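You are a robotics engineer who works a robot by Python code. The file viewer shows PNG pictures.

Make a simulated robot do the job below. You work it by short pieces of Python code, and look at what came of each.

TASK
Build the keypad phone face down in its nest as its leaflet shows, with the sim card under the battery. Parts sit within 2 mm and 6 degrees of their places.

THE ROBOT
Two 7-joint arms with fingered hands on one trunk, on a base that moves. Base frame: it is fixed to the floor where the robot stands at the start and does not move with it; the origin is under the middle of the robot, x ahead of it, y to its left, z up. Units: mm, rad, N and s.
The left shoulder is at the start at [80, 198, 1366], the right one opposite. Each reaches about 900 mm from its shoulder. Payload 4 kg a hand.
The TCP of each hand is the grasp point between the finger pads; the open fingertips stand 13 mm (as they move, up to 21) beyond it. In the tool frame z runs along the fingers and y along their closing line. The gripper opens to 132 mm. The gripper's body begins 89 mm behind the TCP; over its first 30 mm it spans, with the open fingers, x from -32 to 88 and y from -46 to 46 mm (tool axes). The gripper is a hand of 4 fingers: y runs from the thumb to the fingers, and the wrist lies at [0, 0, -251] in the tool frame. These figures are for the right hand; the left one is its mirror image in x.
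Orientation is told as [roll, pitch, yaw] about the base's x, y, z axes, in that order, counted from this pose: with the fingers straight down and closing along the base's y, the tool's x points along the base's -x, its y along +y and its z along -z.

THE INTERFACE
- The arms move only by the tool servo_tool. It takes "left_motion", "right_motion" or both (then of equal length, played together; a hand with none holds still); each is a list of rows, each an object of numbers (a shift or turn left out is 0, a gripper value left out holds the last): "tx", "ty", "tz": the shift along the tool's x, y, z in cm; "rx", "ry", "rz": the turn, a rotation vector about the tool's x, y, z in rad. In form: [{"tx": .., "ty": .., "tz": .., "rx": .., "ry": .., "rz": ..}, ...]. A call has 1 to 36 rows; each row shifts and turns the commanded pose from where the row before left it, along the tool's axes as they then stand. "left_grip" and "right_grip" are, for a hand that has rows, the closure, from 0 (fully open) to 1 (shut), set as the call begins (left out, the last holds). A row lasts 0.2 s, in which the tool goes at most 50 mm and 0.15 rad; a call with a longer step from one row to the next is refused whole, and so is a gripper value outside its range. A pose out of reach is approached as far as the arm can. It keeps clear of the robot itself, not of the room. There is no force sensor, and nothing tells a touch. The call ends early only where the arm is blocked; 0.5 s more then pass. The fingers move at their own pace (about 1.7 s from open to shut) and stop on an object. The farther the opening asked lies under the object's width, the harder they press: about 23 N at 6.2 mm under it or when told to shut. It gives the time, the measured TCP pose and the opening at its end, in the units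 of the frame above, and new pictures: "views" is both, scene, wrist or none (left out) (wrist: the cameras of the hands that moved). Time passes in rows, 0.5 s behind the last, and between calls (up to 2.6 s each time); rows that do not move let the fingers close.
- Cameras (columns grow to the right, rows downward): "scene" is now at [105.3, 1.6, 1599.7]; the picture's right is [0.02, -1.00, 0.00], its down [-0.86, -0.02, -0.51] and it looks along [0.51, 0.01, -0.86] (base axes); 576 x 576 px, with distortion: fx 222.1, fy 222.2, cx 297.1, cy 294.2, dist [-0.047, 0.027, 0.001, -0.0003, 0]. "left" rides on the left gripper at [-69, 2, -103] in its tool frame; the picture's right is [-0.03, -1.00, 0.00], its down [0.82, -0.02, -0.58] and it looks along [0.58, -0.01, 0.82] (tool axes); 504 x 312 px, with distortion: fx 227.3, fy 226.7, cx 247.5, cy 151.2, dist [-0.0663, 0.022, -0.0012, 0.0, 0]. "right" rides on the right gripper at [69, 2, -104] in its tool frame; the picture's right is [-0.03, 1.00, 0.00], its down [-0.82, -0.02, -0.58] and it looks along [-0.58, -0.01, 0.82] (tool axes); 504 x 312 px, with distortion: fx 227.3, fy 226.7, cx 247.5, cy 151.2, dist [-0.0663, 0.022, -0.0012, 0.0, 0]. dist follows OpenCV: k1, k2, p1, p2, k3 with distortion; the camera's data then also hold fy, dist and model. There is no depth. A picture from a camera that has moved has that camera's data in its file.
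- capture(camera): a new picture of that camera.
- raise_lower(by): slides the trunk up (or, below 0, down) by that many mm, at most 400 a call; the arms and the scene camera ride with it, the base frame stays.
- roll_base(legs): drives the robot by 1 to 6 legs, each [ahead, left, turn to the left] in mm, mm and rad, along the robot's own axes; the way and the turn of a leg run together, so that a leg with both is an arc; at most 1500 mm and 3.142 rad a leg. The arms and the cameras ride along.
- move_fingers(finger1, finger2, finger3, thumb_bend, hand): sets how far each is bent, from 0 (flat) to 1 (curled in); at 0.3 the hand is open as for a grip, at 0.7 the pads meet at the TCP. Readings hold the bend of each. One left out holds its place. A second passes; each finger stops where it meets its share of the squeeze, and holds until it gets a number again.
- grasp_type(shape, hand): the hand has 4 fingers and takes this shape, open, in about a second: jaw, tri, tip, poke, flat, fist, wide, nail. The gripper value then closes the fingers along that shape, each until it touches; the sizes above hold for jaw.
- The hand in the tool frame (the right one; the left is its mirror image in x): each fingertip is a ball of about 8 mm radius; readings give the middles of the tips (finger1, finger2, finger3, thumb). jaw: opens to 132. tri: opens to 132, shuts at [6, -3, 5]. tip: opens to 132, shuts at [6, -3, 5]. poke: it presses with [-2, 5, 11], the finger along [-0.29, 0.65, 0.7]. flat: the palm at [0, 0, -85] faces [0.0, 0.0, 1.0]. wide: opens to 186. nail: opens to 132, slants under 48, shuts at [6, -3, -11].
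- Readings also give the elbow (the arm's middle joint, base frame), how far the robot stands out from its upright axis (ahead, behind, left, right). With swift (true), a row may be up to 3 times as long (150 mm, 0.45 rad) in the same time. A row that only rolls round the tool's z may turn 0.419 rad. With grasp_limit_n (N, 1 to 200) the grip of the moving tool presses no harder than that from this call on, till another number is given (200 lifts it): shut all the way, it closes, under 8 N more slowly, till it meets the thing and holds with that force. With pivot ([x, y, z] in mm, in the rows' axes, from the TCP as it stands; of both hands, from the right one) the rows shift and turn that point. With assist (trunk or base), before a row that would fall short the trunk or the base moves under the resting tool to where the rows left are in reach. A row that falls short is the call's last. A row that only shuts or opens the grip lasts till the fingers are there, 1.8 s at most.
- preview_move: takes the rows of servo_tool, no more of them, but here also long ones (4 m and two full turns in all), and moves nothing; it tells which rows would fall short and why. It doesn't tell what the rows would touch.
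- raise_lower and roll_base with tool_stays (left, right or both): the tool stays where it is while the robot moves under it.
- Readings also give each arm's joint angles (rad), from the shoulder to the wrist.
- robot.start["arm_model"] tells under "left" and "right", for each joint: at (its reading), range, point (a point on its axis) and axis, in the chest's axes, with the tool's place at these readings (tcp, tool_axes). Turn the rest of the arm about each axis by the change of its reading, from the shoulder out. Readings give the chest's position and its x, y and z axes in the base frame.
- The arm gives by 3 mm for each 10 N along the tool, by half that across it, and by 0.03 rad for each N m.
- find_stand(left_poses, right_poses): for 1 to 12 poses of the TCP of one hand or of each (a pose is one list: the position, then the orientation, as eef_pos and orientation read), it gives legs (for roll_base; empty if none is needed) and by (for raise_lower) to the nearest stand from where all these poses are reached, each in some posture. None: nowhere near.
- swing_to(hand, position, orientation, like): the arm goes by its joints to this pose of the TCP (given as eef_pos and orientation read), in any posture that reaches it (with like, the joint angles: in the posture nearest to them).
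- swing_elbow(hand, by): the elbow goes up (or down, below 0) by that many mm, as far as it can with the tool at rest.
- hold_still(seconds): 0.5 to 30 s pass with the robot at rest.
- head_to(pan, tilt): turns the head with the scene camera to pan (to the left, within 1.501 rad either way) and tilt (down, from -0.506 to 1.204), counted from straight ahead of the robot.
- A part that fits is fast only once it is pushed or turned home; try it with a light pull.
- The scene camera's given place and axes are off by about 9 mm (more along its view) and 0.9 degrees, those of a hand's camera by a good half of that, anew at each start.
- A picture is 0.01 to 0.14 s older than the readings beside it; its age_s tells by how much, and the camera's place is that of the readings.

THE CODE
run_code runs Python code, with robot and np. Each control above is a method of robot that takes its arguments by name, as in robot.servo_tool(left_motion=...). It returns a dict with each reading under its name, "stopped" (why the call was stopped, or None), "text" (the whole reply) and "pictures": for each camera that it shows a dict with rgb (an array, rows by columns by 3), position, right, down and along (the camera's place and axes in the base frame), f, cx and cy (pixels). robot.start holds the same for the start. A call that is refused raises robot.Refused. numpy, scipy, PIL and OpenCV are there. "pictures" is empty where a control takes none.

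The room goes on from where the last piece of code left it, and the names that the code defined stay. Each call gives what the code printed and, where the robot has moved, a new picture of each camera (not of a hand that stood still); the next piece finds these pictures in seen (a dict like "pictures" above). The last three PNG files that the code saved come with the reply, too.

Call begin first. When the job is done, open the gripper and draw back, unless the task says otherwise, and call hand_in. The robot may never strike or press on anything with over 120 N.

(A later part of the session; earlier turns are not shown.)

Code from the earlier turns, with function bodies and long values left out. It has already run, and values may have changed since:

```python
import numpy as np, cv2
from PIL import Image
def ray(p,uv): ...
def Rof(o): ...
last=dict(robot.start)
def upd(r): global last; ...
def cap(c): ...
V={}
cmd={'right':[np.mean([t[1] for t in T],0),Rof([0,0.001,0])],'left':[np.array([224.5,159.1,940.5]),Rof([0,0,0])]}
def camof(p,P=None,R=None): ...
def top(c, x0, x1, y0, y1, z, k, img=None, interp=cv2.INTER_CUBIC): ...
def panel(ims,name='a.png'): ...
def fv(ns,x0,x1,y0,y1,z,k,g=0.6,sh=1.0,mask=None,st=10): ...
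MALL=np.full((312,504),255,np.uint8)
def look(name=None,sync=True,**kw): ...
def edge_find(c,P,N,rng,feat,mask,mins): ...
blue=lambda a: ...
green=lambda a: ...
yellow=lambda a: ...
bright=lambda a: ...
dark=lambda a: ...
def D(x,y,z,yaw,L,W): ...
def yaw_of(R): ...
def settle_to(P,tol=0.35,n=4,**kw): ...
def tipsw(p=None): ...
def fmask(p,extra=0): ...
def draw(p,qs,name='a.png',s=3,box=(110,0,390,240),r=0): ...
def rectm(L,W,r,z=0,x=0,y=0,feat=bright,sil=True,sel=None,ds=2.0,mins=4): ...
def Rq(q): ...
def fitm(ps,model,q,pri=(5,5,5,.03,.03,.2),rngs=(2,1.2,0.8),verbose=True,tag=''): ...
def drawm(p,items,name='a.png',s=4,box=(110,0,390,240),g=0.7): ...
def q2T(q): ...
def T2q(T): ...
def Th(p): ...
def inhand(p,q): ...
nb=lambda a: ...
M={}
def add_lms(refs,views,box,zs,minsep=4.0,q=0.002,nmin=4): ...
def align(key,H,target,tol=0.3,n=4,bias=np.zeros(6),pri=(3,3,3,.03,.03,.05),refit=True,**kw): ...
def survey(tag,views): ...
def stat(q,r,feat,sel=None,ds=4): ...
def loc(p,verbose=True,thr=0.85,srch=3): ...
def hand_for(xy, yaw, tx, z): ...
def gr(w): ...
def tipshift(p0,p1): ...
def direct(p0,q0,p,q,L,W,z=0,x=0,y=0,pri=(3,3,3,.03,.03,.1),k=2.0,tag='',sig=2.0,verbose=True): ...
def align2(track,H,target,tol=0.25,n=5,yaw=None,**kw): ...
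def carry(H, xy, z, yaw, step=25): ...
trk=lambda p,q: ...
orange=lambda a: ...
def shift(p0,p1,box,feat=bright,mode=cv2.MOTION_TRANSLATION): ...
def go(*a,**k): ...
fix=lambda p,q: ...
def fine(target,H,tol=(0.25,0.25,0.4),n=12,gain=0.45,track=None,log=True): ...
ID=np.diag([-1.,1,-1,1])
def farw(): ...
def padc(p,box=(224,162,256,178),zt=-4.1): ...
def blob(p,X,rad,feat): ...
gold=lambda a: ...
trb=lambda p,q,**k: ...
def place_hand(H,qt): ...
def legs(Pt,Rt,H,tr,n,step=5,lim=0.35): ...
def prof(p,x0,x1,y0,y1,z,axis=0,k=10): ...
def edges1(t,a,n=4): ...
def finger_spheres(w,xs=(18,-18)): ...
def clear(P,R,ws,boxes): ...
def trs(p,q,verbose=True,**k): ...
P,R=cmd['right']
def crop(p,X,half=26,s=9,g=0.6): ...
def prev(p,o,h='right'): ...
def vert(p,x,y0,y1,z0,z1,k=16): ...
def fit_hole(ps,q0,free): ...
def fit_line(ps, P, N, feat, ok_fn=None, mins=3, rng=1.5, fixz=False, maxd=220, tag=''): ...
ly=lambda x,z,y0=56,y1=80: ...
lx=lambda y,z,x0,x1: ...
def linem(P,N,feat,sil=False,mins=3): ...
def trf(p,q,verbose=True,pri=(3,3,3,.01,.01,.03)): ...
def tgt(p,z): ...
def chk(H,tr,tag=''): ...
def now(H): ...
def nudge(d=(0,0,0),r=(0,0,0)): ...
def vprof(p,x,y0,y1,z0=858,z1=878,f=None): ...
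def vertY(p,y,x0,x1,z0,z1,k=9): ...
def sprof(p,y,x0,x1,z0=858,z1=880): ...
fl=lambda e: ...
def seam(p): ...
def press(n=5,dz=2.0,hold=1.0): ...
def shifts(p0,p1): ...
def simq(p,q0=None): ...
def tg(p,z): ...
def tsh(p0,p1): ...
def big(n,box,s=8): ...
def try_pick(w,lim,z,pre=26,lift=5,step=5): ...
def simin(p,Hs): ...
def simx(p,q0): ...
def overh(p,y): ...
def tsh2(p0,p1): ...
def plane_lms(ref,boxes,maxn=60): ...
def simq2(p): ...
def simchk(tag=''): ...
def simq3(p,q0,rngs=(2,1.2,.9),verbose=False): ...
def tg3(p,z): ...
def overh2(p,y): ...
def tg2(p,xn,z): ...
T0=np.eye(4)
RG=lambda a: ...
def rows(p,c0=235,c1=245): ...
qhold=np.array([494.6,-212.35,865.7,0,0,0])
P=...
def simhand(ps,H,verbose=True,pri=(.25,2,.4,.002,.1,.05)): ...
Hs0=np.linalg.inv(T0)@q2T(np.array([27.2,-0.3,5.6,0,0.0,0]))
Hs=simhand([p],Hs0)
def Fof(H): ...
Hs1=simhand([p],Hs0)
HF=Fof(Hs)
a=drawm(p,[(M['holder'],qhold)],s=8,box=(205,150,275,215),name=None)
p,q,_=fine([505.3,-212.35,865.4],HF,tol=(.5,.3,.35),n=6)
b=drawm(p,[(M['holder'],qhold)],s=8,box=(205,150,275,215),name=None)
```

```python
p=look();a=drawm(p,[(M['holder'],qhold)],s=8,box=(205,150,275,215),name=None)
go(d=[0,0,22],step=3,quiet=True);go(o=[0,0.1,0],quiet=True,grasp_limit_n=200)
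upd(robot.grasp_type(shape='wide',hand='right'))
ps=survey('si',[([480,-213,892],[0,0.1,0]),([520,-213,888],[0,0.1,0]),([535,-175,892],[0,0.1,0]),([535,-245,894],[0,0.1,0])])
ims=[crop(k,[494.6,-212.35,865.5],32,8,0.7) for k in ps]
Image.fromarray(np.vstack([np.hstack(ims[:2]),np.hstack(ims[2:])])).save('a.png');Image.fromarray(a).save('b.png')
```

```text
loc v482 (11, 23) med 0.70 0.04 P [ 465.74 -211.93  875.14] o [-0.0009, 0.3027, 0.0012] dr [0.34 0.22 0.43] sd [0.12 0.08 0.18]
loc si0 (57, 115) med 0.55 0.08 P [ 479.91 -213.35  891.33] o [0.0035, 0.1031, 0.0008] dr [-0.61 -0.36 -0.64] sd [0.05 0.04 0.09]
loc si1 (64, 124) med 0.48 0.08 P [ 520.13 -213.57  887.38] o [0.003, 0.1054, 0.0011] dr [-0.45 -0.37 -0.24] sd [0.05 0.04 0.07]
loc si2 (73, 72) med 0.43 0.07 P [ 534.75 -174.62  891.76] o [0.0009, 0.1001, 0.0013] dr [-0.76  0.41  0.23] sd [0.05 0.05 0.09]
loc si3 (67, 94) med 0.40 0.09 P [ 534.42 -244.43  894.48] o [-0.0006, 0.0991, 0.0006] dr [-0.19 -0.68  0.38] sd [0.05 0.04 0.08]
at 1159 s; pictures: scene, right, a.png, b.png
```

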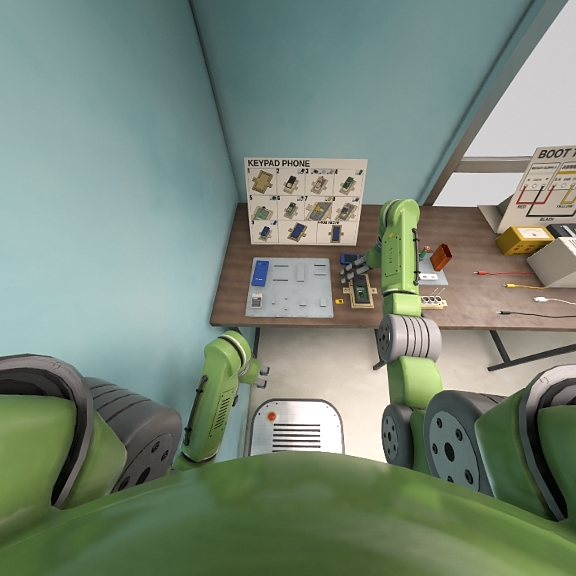

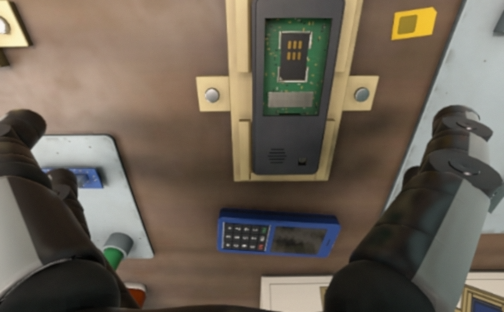

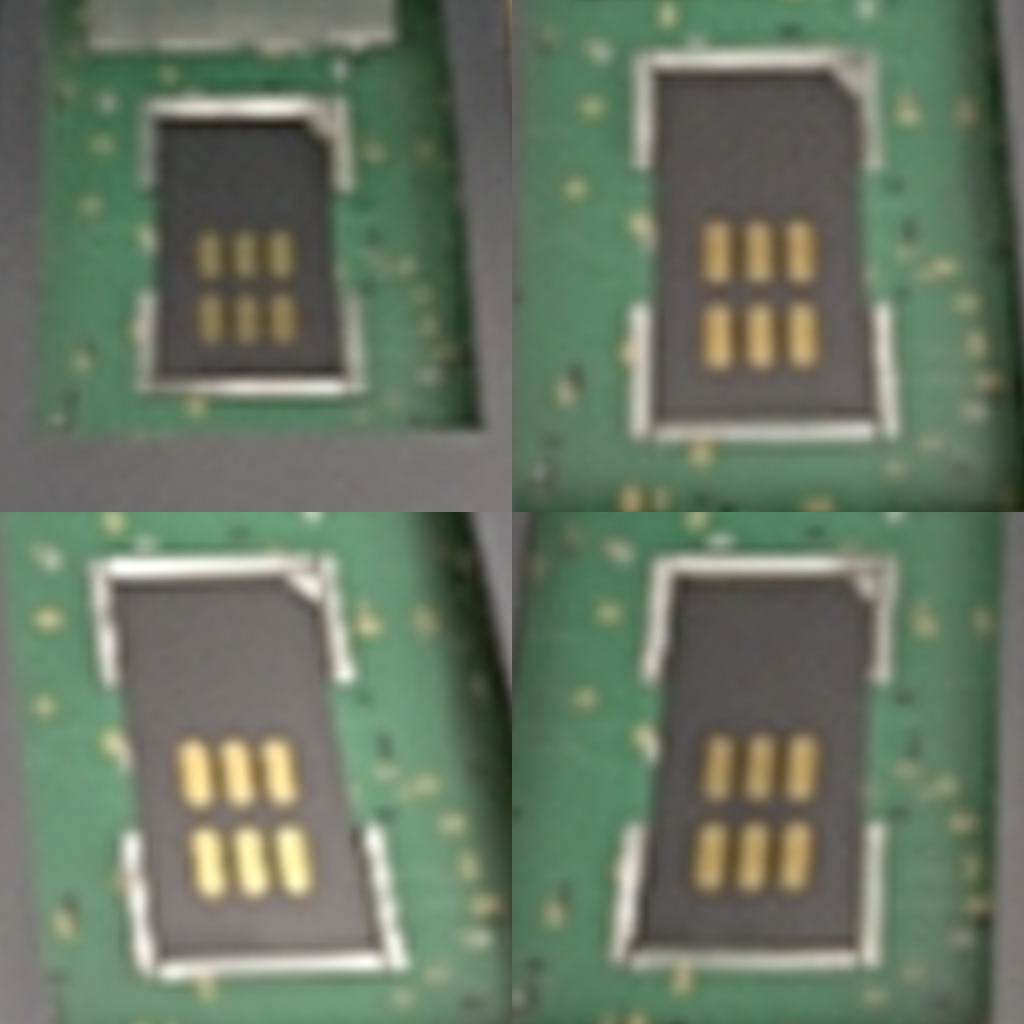

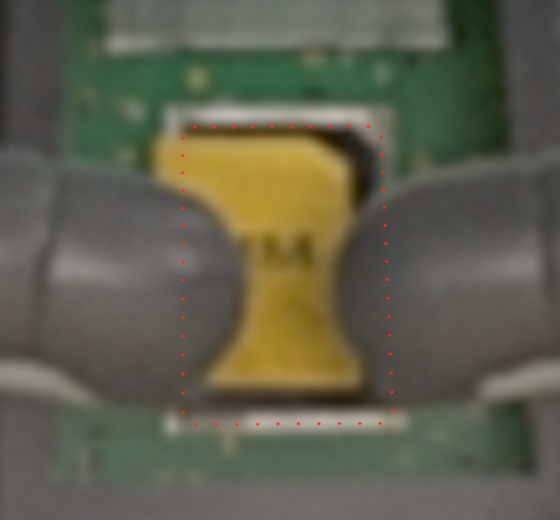

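```python
ps=survey('su',[([500,-140,892],[0,0.1,0]),([460,-135,892],[0,0.1,0])])
ps+=[V['si2'],V['si3']]
panel([fv([k['name'] for k in ps[:2]],430,540,-200,-100,852.2,9)])
```

```text
loc su0 (53, 91) med 0.54 0.14 P [ 499.85 -139.76  891.35] o [-0.0004, 0.0993, -0.0005] dr [ 0.99 -0.33 -0.29] sd [0.07 0.07 0.11]
loc su1 (39, 53) med 0.77 0.08 P [ 459.74 -134.82  891.66] o [0.0008, 0.0986, -0.0005] dr [ 0.21 -0.28 -0.13] sd [0.11 0.1  0.15]
at 1162 s; pictures: scene, right, a.png
```

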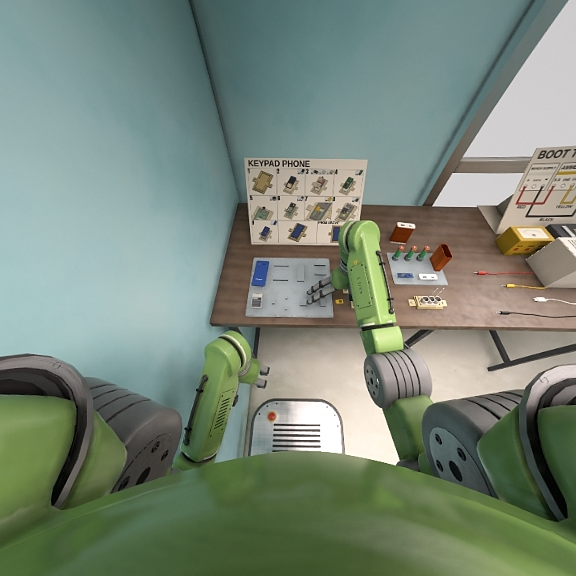

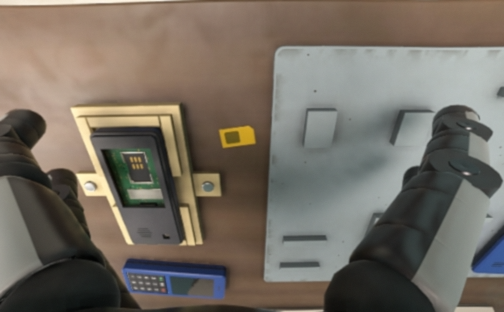

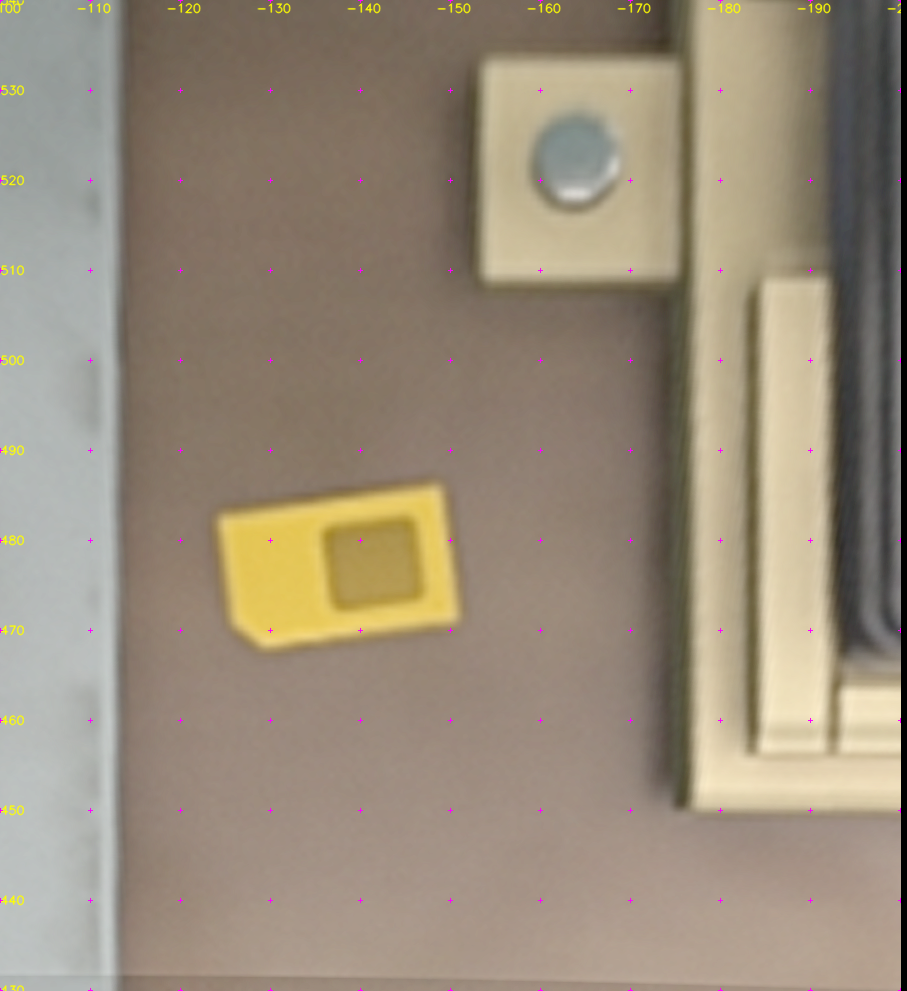

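```python
M['card']=[rectm(25,15,3,feat=RG,sil=False,ds=1.2)]
qk=fitm(ps,M['card'],[476.9,-137.5,852.2,0,0,np.radians(-82)],pri=(3,3,3,.001,.001,.1),tag='card')
def find_card(p,z,box):
    # yellow blob on plane z -> centre and axis
    k=4;im=top(camof(p),*box,z,k).astype(np.float32);s=(im[...,0]+im[...,1])/2-im[...,2];m=((s>0.5*(im[...,0]+im[...,1])/2)&(s>25)).astype(np.uint8)
    m=cv2.morphologyEx(m,cv2.MORPH_OPEN,np.ones((5,5),np.uint8));n,lab,st,_=cv2.connectedComponentsWithStats(m);j=1+st[1:,4].argmax();r,c=np.nonzero(lab==j)
    X=np.c_[box[1]-r/k,box[3]-c/k].astype(np.float32);(cx,cy),(a,b),an=cv2.minAreaRect(X)
    if a<b: a,b,an=b,a,an+90
    return np.array([cx,cy]),np.radians(an),a,b
def card(p,q0,z=None,verbose=True,feat=None):
    z=q0[2] if z is None else z;c,an,a,b=find_card(p,z,(q0[0]-35,q0[0]+35,q0[1]-35,q0[1]+35));an=q0[5]+(an-q0[5]+np.pi/2)%np.pi-np.pi/2
    p['mask']=fmask(p,-2);q=fitm([p],feat or M['card'],[c[0],c[1],z,0,0,an],pri=(3,3,.01,.001,.001,.1),rngs=(2,1.2,.8),verbose=False)
    if verbose: print('card',q[:2],'%.1f deg'%np.degrees(q[5]),'blob',c,'%.1f'%np.degrees(an),'%.1f x %.1f'%(a,b))
    return q
card(ps[0],qk)
go([466,-143,893],[0,0,0],quiet=True);upd(robot.grasp_type(shape='nail',hand='right'))
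go([466,-143,893],[0,0,-1.571],quiet=True,grip=gr(36),grasp_limit_n=200)
upd(robot.move_fingers(finger2=1.0,hand='right'));upd(robot.hold_still(seconds=0.8));print(last['right_fingertips'])
go([466,-143,872],quiet=True);p=look();q=card(p,qk);drawm(p,[(M['card'],q)])
```

```text
card [ 476.79 -137.63  851.86    0.02    0.    -82.17] sd [0.02 0.03 0.07 0.06 0.06 0.17] n 192 med 0.11
card [ 477.04 -137.64] -82.0 deg blob [ 477.21 -137.51] -82.1 26.3 x 16.5
[[18.6, 26.7, -11.7], [-18.0, -17.5, -39.9], [-18.8, -25.4, -11.0], [18.7, -25.8, -11.3]]
loc v489 (11, 28) med 0.42 0.08 P [ 464.93 -142.85  871.75] o [0.0012, -0.0019, -1.5706] dr [-0.18 -0.07 -0.17] sd [0.07 0.08 0.14]
card [ 476.96 -136.95] -82.2 deg blob [ 476.92 -136.58] -82.6 26.4 x 17.1
at 1171 s; pictures: scene, right, a.png
```

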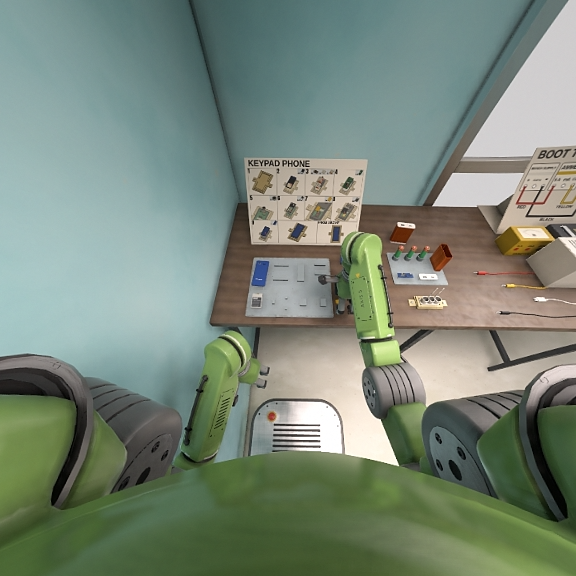

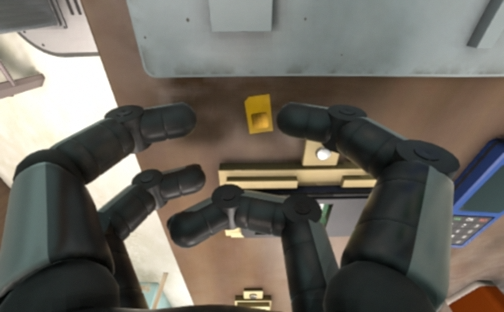

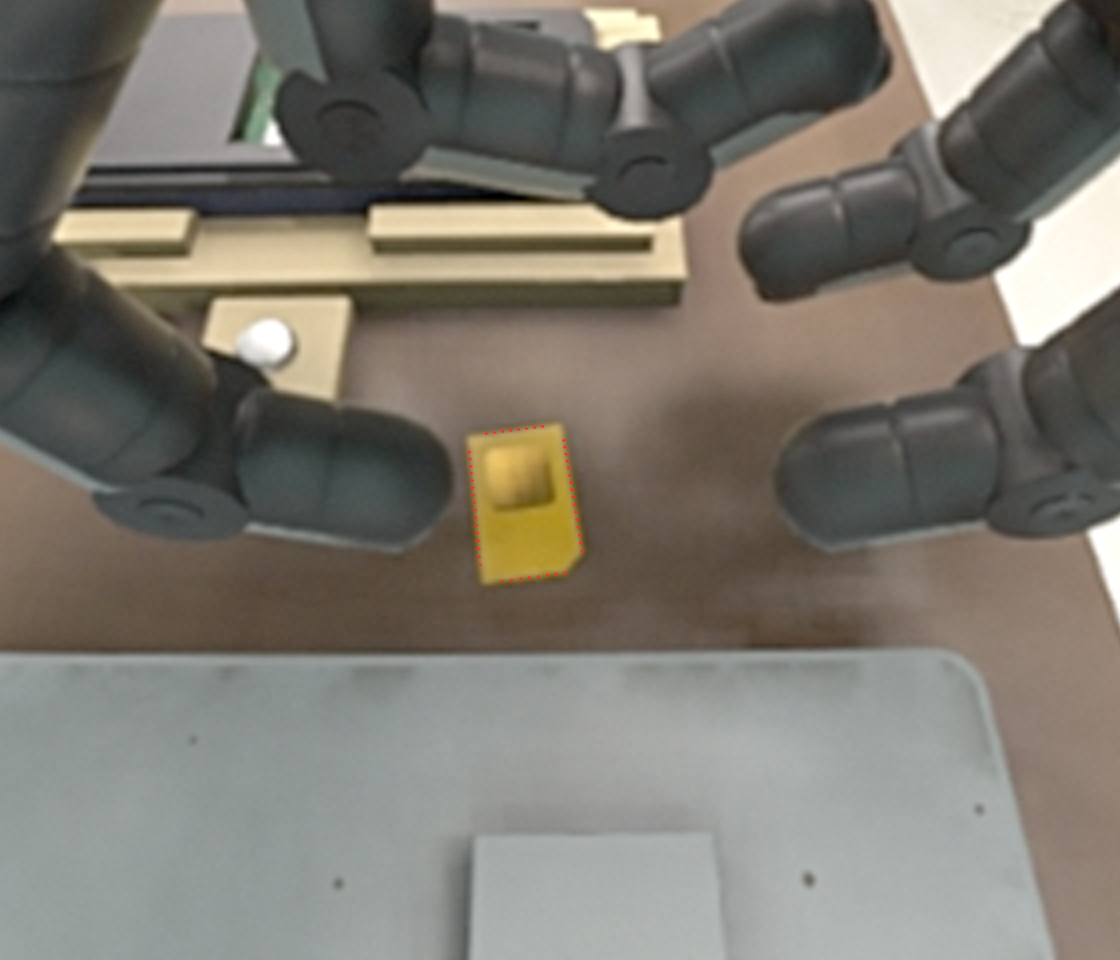

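```python
c=camof(p,np.zeros(3),np.eye(3))
for nme,uv in dict(dip=(227.5,197.5),pip=(302,209)).items():
    d=ray(c,np.array(uv));t=(-9-c['position'][0])/d[0];print(nme,c['position']+t*d)
ZT=847.9
def nail_to(x,y,z): return np.array([x-21.4,y-18.2,z])   # finger1's nail front, hand at yaw -90
go(nail_to(485.8,-124.3,858),quiet=True)
p,_,_=fine(nail_to(485.8,-124.3,853),ID,tol=(.7,.7,.9),n=3);pa=p
go(d=[0,0,ZT+0.6-p['est'][0][2]],step=1,quiet=True);p=look(sync=False);print(last['right_fingertips'])
go(d=[0,0,-1.0],step=1,quiet=True);p=look(sync=False);print(last['right_fingertips'])
go(d=[-18,-1,0],step=2,quiet=True);p=look(sync=False);q0=q.copy();q0[0]-=10;q0[5]+=0.4;q=card(p,q0);print(last['right_fingertips'])
drawm(p,[(M['card'],q)])
```

```text
dip [ -9.    -3.89 -33.57]
pip [ -9.    28.71 -40.57]
0 err [-0.27  0.06 -5.09]  38.0
1 err [-0.84 -0.14 -0.74] cmd [ 0.    0.   -4.32] got [ 0.57  0.2  -4.35] 38.0
2 err [-0.85 -0.14 -0.72] cmd [-0.38  0.   -0.33] got [ 0.01  0.   -0.02] 38.0
part [ 465.25 -142.36  853.72] [  0.09  -0.14 -90.01] hand [ 465.25 -142.36  853.72] nlm (8, 30)
loc v493 (6, 29) med 0.47 0.04 P [ 464.17 -142.85  848.17] o [0.0011, -0.0024, -1.5709] dr [-0.68  0.1  -0.2 ] sd [0.06 0.07 0.11]
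[[18.6, 26.7, -11.7], [-18.4, -21.9, -44.6], [-18.8, -25.4, -11.0], [18.7, -25.8, -11.3]]
loc v494 (6, 28) med 0.48 0.05 P [ 464.02 -142.76  847.65] o [0.002, -0.0019, -1.5709] dr [-0.07 -0.49  0.  ] sd [0.06 0.07 0.11]
[[18.6, 26.7, -11.7], [-18.4, -21.9, -44.6], [-18.8, -25.4, -11.0], [18.7, -25.8, -11.3]]
loc v495 (3, 41) med 0.73 0.10 P [ 446.06 -143.59  847.98] o [0.0017, -0.0018, -1.5709] dr [ 0.08 -0.58  0.84] sd [0.06 0.09 0.2 ]
card [ 463.3 -137.7] -66.3 deg blob [ 462.79 -138.1 ] -63.4 20.9 x 14.8
[[18.6, 26.7, -11.7], [-18.4, -21.9, -44.6], [-18.8, -25.4, -11.0], [18.7, -25.8, -11.3]]
at 1180 s; pictures: scene, right, a.png
```

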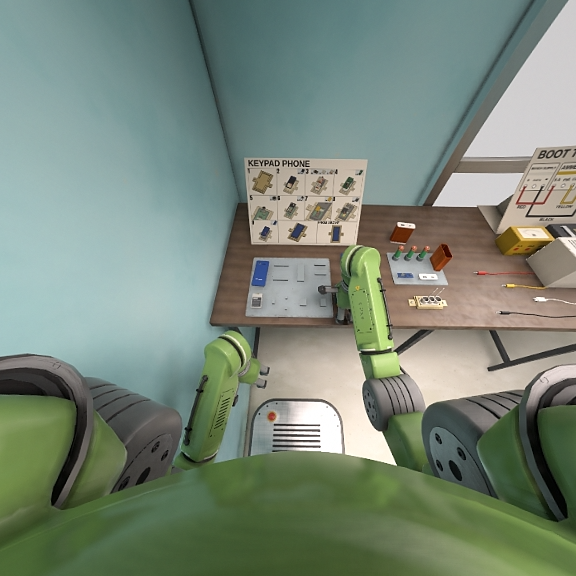

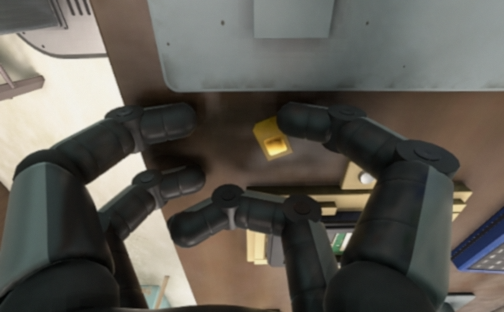

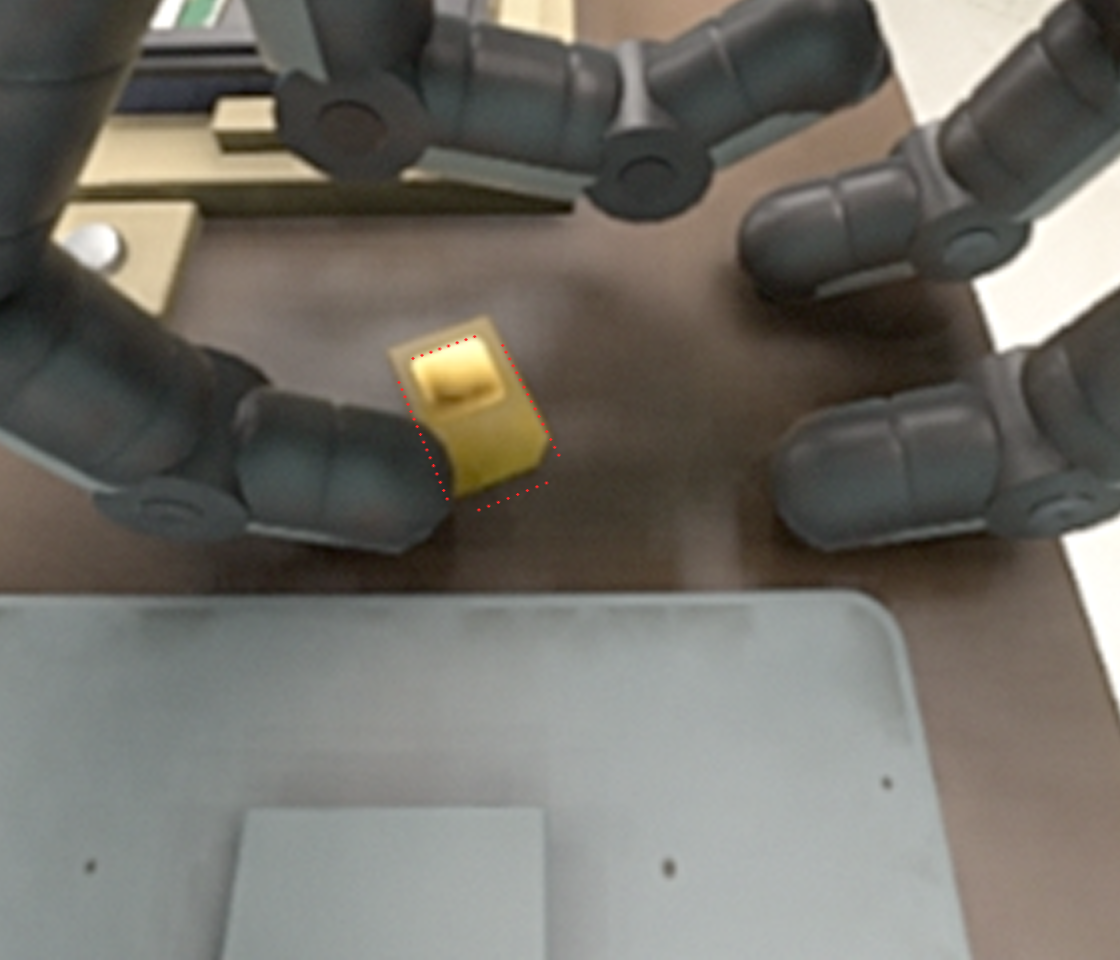

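```python
def card(p,q0,z=None,verbose=True,use_blob=False):
    # chroma first (not fooled by the shiny pad), then brightness
    p['mask']=fmask(p,-2);yl=lambda a:(a[...,0]+a[...,1])/2-a[...,2]
    best=None;c=camof(p);k=2;box=(q0[0]-32,q0[0]+32,q0[1]-32,q0[1]+32);im=top(c,*box,q0[2],k).astype(np.float32);mk=top(c,*box,q0[2],k,p['mask'],cv2.INTER_NEAREST)>0
    s=np.clip((im[...,1]-im[...,2])/(im[...,1]+12),0,0.42)-0.27;s=s*mk
    for an in q0[5]+np.radians(np.arange(-40,41,2)):
        g=np.arange(-30,31)/k;X,Y=np.meshgrid(-g,-g,indexing='ij');u=X*np.cos(an)+Y*np.sin(an);v=-X*np.sin(an)+Y*np.cos(an);K=((abs(u)<12.6)&(abs(v)<7.6)).astype(np.float32)
        r=cv2.filter2D(s.astype(np.float32),-1,K,borderType=cv2.BORDER_CONSTANT);r[:24]=r[-24:]=-9;r[:,:24]=r[:,-24:]=-9;i,j=np.unravel_index(r.argmax(),r.shape)
        if best is None or r[i,j]>best[0]: best=(r[i,j],box[1]-i/k,box[3]-j/k,an)
    q=fitm([p],M['card'],[best[1],best[2],q0[2],0,0,best[3]],pri=(1,1,.01,.001,.001,.05),rngs=(1.3,.8),verbose=False)
    if verbose: print('card',q[:2],'%.1f deg'%np.degrees(q[5]),'blob',np.round(best[1:3],1),'%.1f'%np.degrees(best[3]))
    return q
q=card(p,q)
go(d=[4,0,0],step=2,quiet=True);go(d=[0,-4.5,0],step=2,quiet=True)
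for i in range(2):
    go(d=[-20,0,0],step=2,quiet=True);p=look(sync=False);q0=q.copy();q0[0]-=17;q=card(p,q0)
drawm(p,[(M['card'],q)])
```

```text
card [ 464.43 -140.28] -66.3 deg blob [ 463.8 -139.7] -64.3
loc v496 (1, 13) med 0.56 0.06 P [ 430.5  -147.97  847.91] o [0.003, -0.0014, -1.5708] dr [-0.6  -0.18 -0.02] sd [0.12 0.14 0.35]
card [ 452.69 -146.56] -51.3 deg blob [ 451.9 -146.3] -50.3
loc v497 (2, 15) med 0.70 0.05 P [ 410.24 -147.85  847.53] o [0.003, -0.0019, -1.5706] dr [-0.17 -0.93  0.53] sd [0.1  0.13 0.25]
card [ 453.95 -144.86] -49.3 deg blob [ 453.7 -144.6] -51.3
at 1188 s; pictures: scene, right, a.png
```

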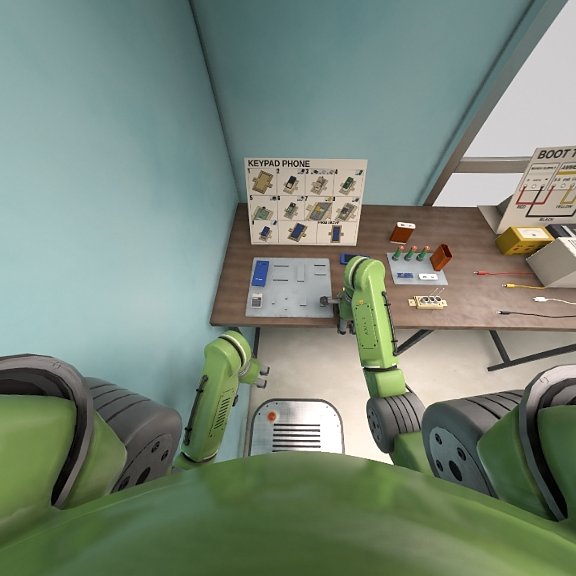

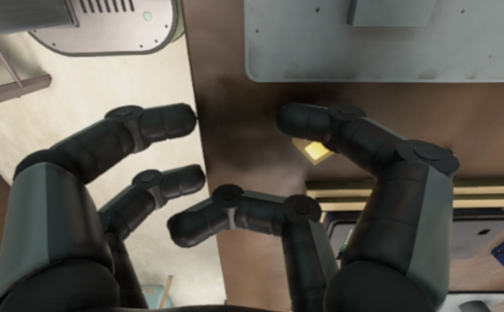

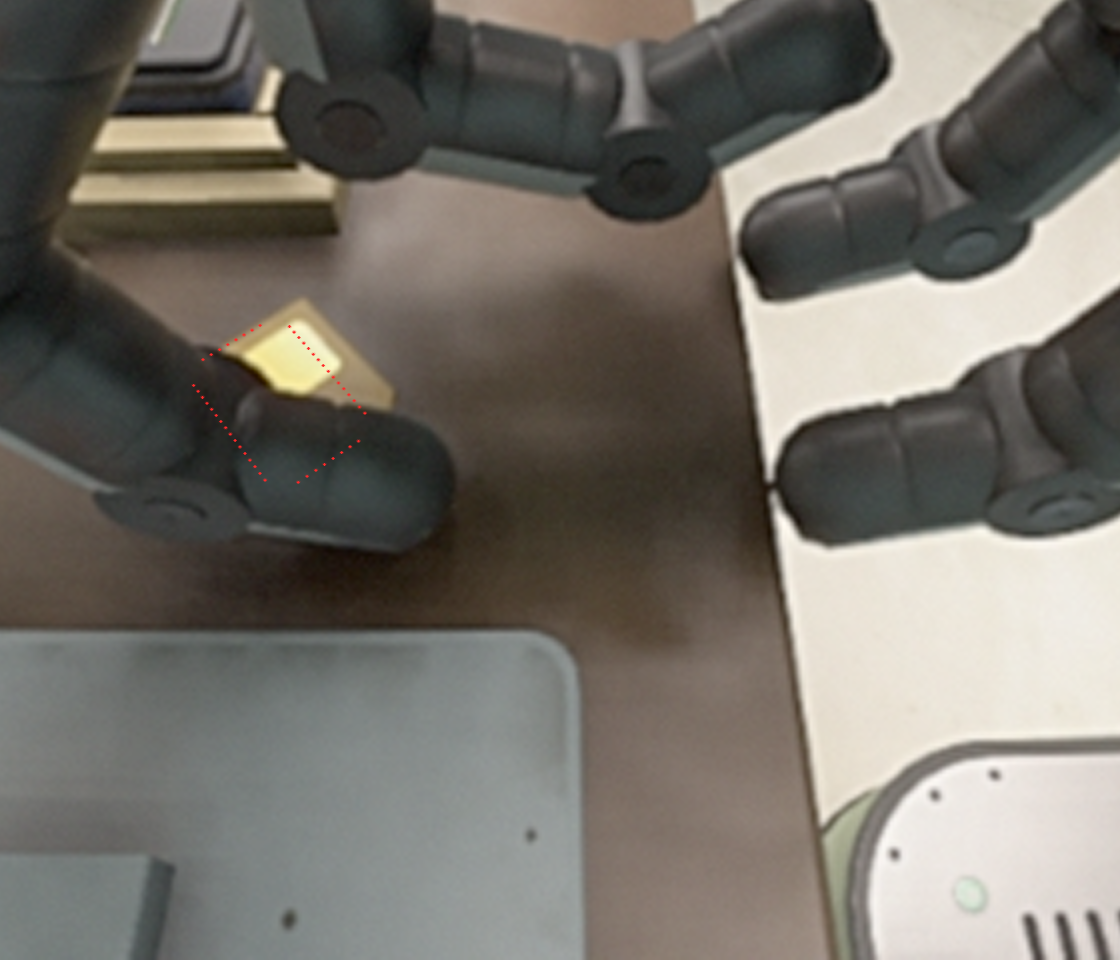

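```python
go(d=[0,0,24],step=4,quiet=True);go([440,-172,872],quiet=True);p=look();q=card(p,np.array([451,-148,851.9,0,0,np.radians(-45)]))
drawm(p,[(M['card'],q)])
```

```text
loc v498 (16, 58) med 0.84 0.09 P [ 439.06 -172.19  872.25] o [0.0011, -0.0027, -1.5709] dr [0.11 0.56 0.73] sd [0.06 0.07 0.12]
card [ 450.94 -148.24] -47.3 deg blob [ 451.5 -148.5] -49.0
at 1191 s; pictures: scene, right, a.png
```

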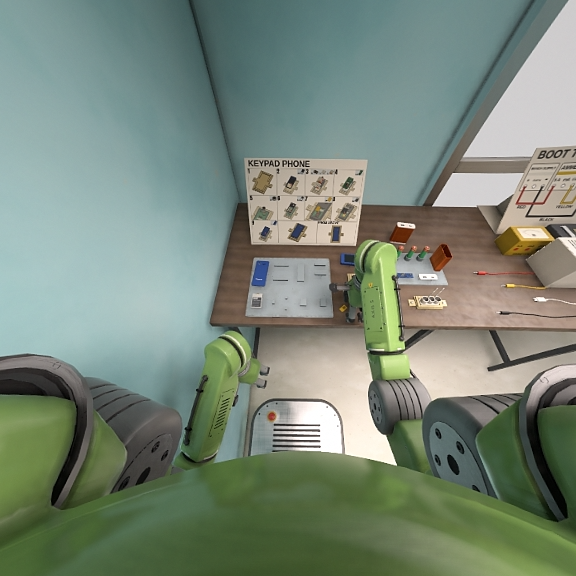

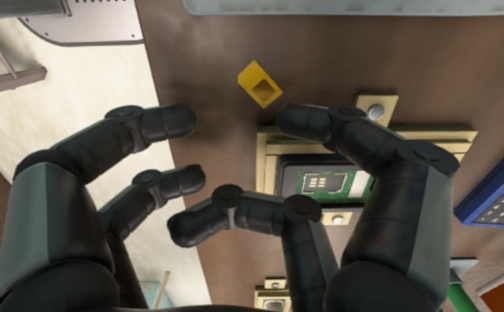

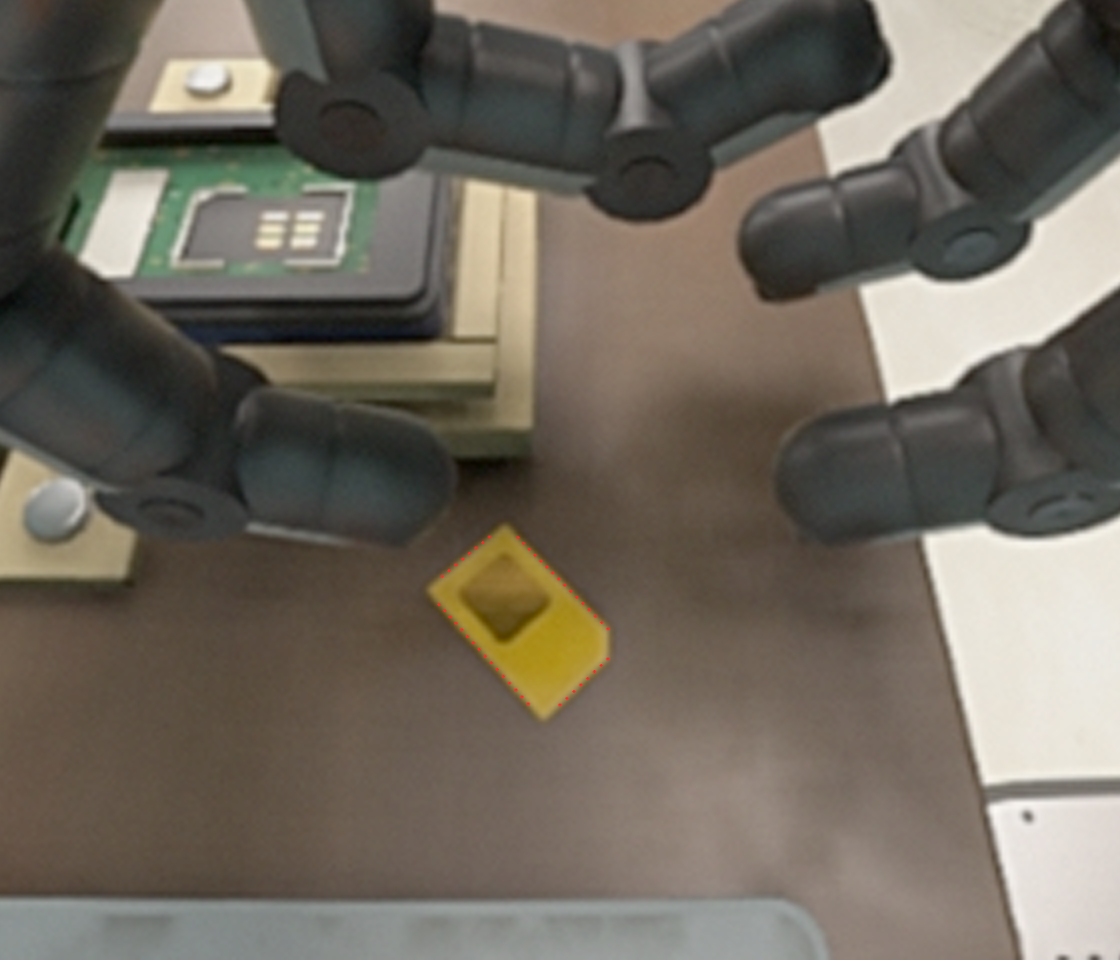

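```python
def corners(q):
    u=np.array([np.cos(q[5]),np.sin(q[5])]);n=np.array([-u[1],u[0]]);return {k:q[:2]+a*12.5*u+b*7.5*n for k,(a,b) in dict(pn=(1,1),pm=(1,-1),cn=(-1,1),cm=(-1,-1)).items()}
def down(x,y):
    go(nail_to(x,y,max(cmd['right'][0][2],853)),quiet=True)
    p,_,_=fine(nail_to(x,y,853),ID,tol=(.7,.7,.9),n=3,log=False)
    go(d=[0,0,847.5-p['est'][0][2]],step=1.5,quiet=True);p=look(sync=False,verbose=False);print('down',p['est'][0]);return p
p=down(464.6,-159.8)
go(d=[-8.5,9,0],step=1.5,quiet=True);go(d=[1.5,-1.5,0],quiet=True,step=2);go(d=[0,0,8],step=3,quiet=True);go(d=[6,-3,0],quiet=True)
p=look();q0=q.copy();q0[:2]+=[-5,6];q=card(p,q0);print(corners(q))
drawm(p,[(M['card'],q)])
```

```text
part [ 443.08 -177.62  853.1 ] [  0.05  -0.14 -89.98] hand [ 443.08 -177.62  853.1 ] nlm (9, 28)
down [ 443.43 -177.52  847.84]
loc v503 (7, 37) med 1.22 0.19 P [ 442.43 -173.51  855.15] o [0.0021, -0.0019, -1.5703] dr [-0.79  0.12  0.3 ] sd [0.07 0.07 0.12]
card [ 443.93 -142.01] -39.1 deg blob [ 444.4 -142.2] -39.3
{'pn': array([ 458.36, -144.08]), 'pm': array([ 448.9 , -155.72]), 'cn': array([ 438.97, -128.31]), 'cm': array([ 429.51, -139.94])}
at 1203 s; pictures: scene, right, a.png
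```

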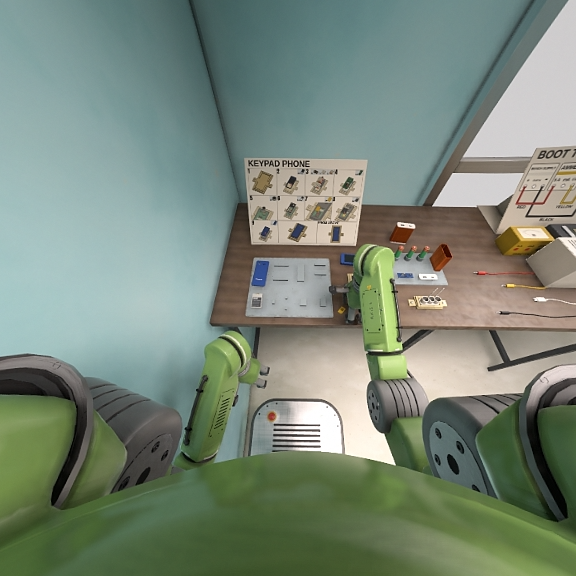

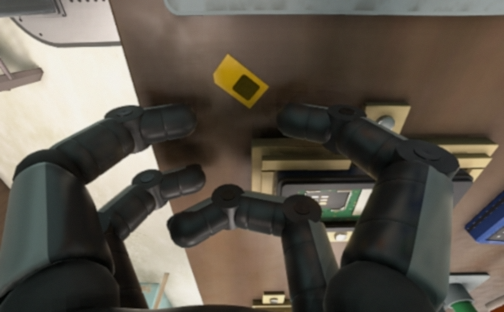

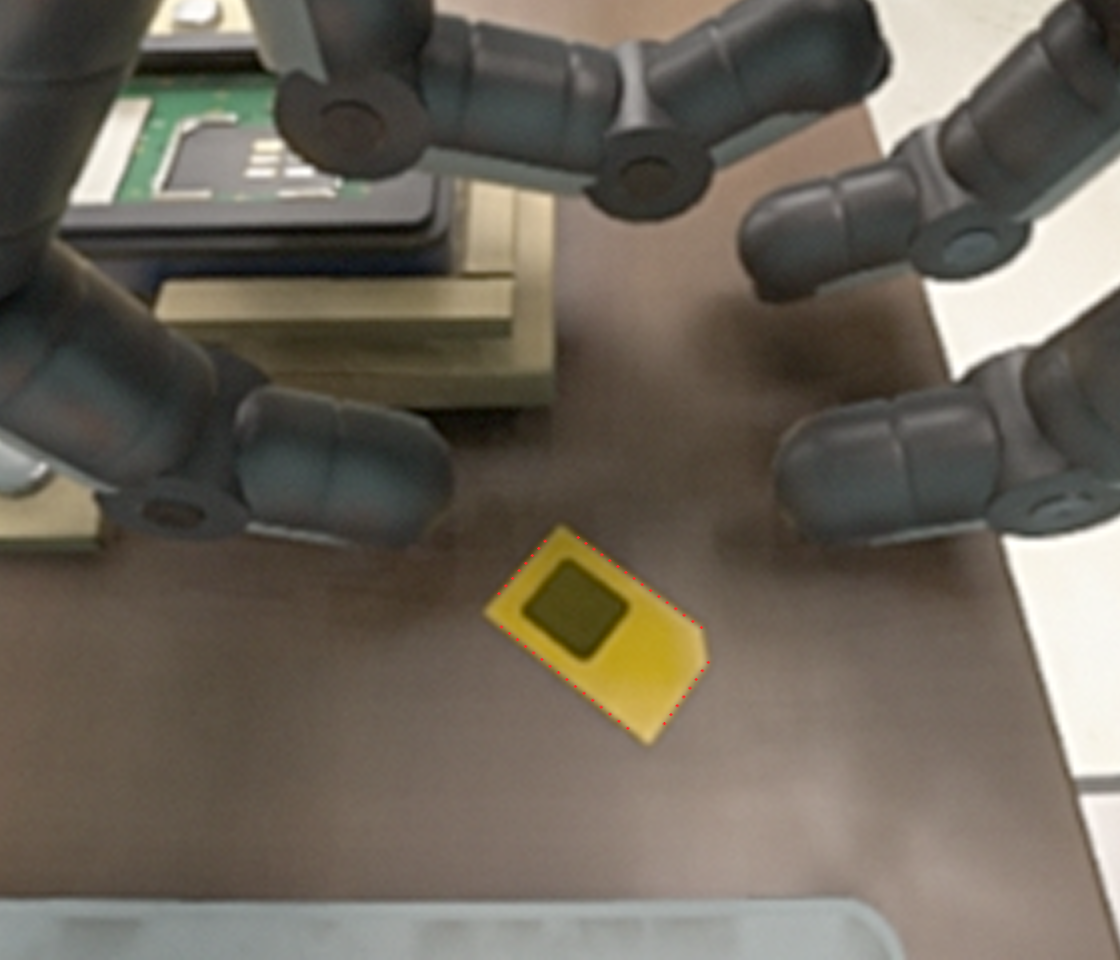

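```python
p=down(446.6,-161.3)
go(d=[1.8,18,0],step=1.5,quiet=True);p=look(sync=False);q0=q.copy();q0[:2]+=[0,14];q0[5]+=0.2;q=card(p,q0);print(corners(q));print('nail',p['est'][0][:2]+[21.4,18.2])
drawm(p,[(M['card'],q)])
```

```text
part [ 425.2  -179.92  853.25] [  0.09   0.   -89.99] hand [ 425.2  -179.92  853.25] nlm (10, 18)
down [ 425.65 -179.68  847.66]
loc v507 (2, 12) med 0.56 0.06 P [ 426.78 -160.69  848.32] o [0.003, -0.0005, -1.571] dr [-0.15 -0.5   0.78] sd [0.14 0.09 0.18]
card [ 444.4  -125.02] -28.0 deg blob [ 444.9 -125. ] -27.7
{'pn': array([ 458.96, -124.28]), 'pm': array([ 451.91, -137.52]), 'cn': array([ 436.89, -112.53]), 'cm': array([ 429.84, -125.77])}
nail [ 448.18 -142.49]
at 1211 s; pictures: scene, right, a.png
```

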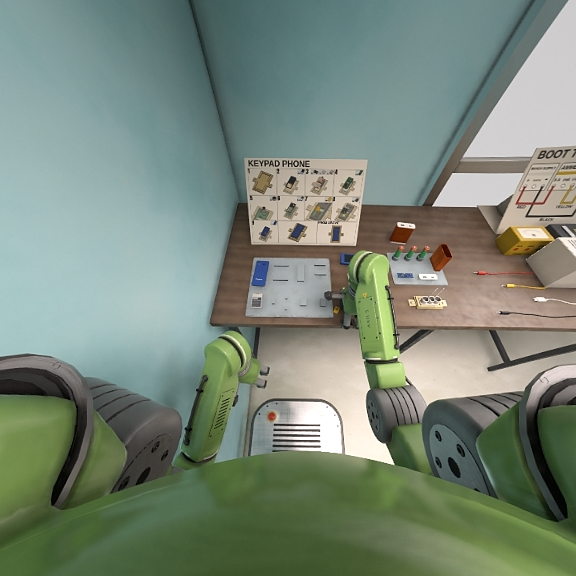

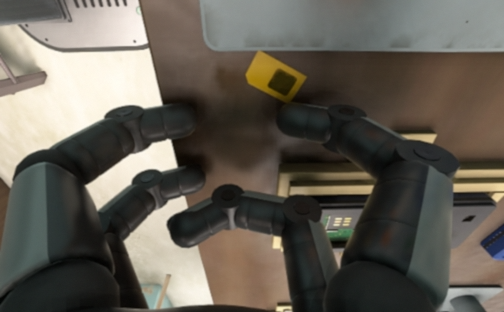

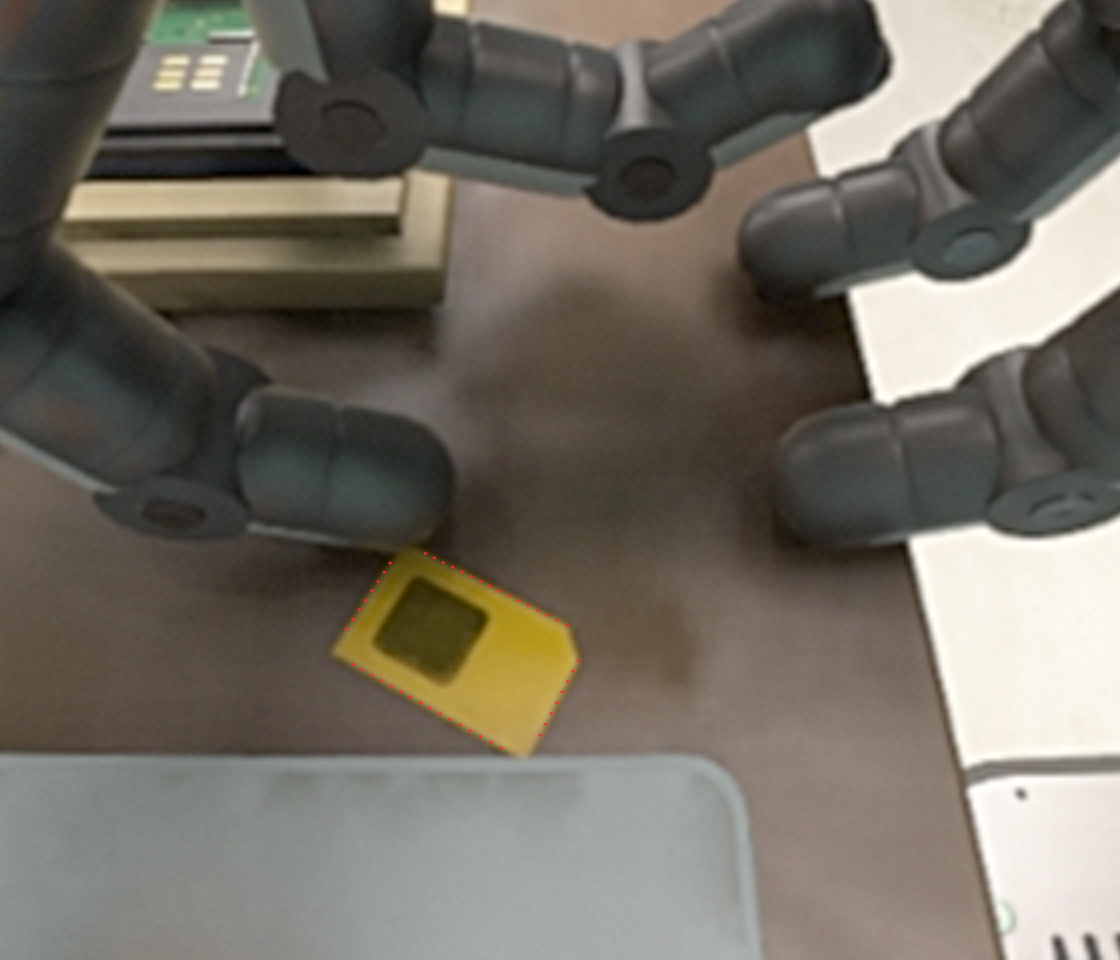

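```python
cn=corners(q)['cn'];pm=corners(q)['pm'];r0=pm-cn;prev_=pm
for a in np.radians([9,18,26]):
    t=cn+np.array([[np.cos(a),-np.sin(a)],[np.sin(a),np.cos(a)]])@r0;go(d=np.r_[t-prev_,0],step=1.5,quiet=True,settle=0);prev_=t
upd(robot.hold_still(seconds=0.5));p=look(sync=False);q0=q.copy();q0[:2]=[449,-120.5];q0[5]=-0.04;q=card(p,q0);print(corners(q));print('nail',p['est'][0][:2]+[21.4,18.2])
drawm(p,[(M['card'],q)])
```

```text
loc v508 (4, 28) med 1.12 0.09 P [ 435.5  -152.15  847.33] o [0.0036, 0.0001, -1.5712] dr [-0.53 -0.39  0.05] sd [0.07 0.11 0.23]
card [ 446.57 -120.27] -1.9 deg blob [ 446.5 -121. ] -0.3
{'pn': array([ 459.31, -113.19]), 'pm': array([ 458.81, -128.19]), 'cn': array([ 434.33, -112.35]), 'cm': array([ 433.82, -127.34])}
nail [ 456.9  -133.95]
at 1215 s; pictures: scene, right, a.png
```

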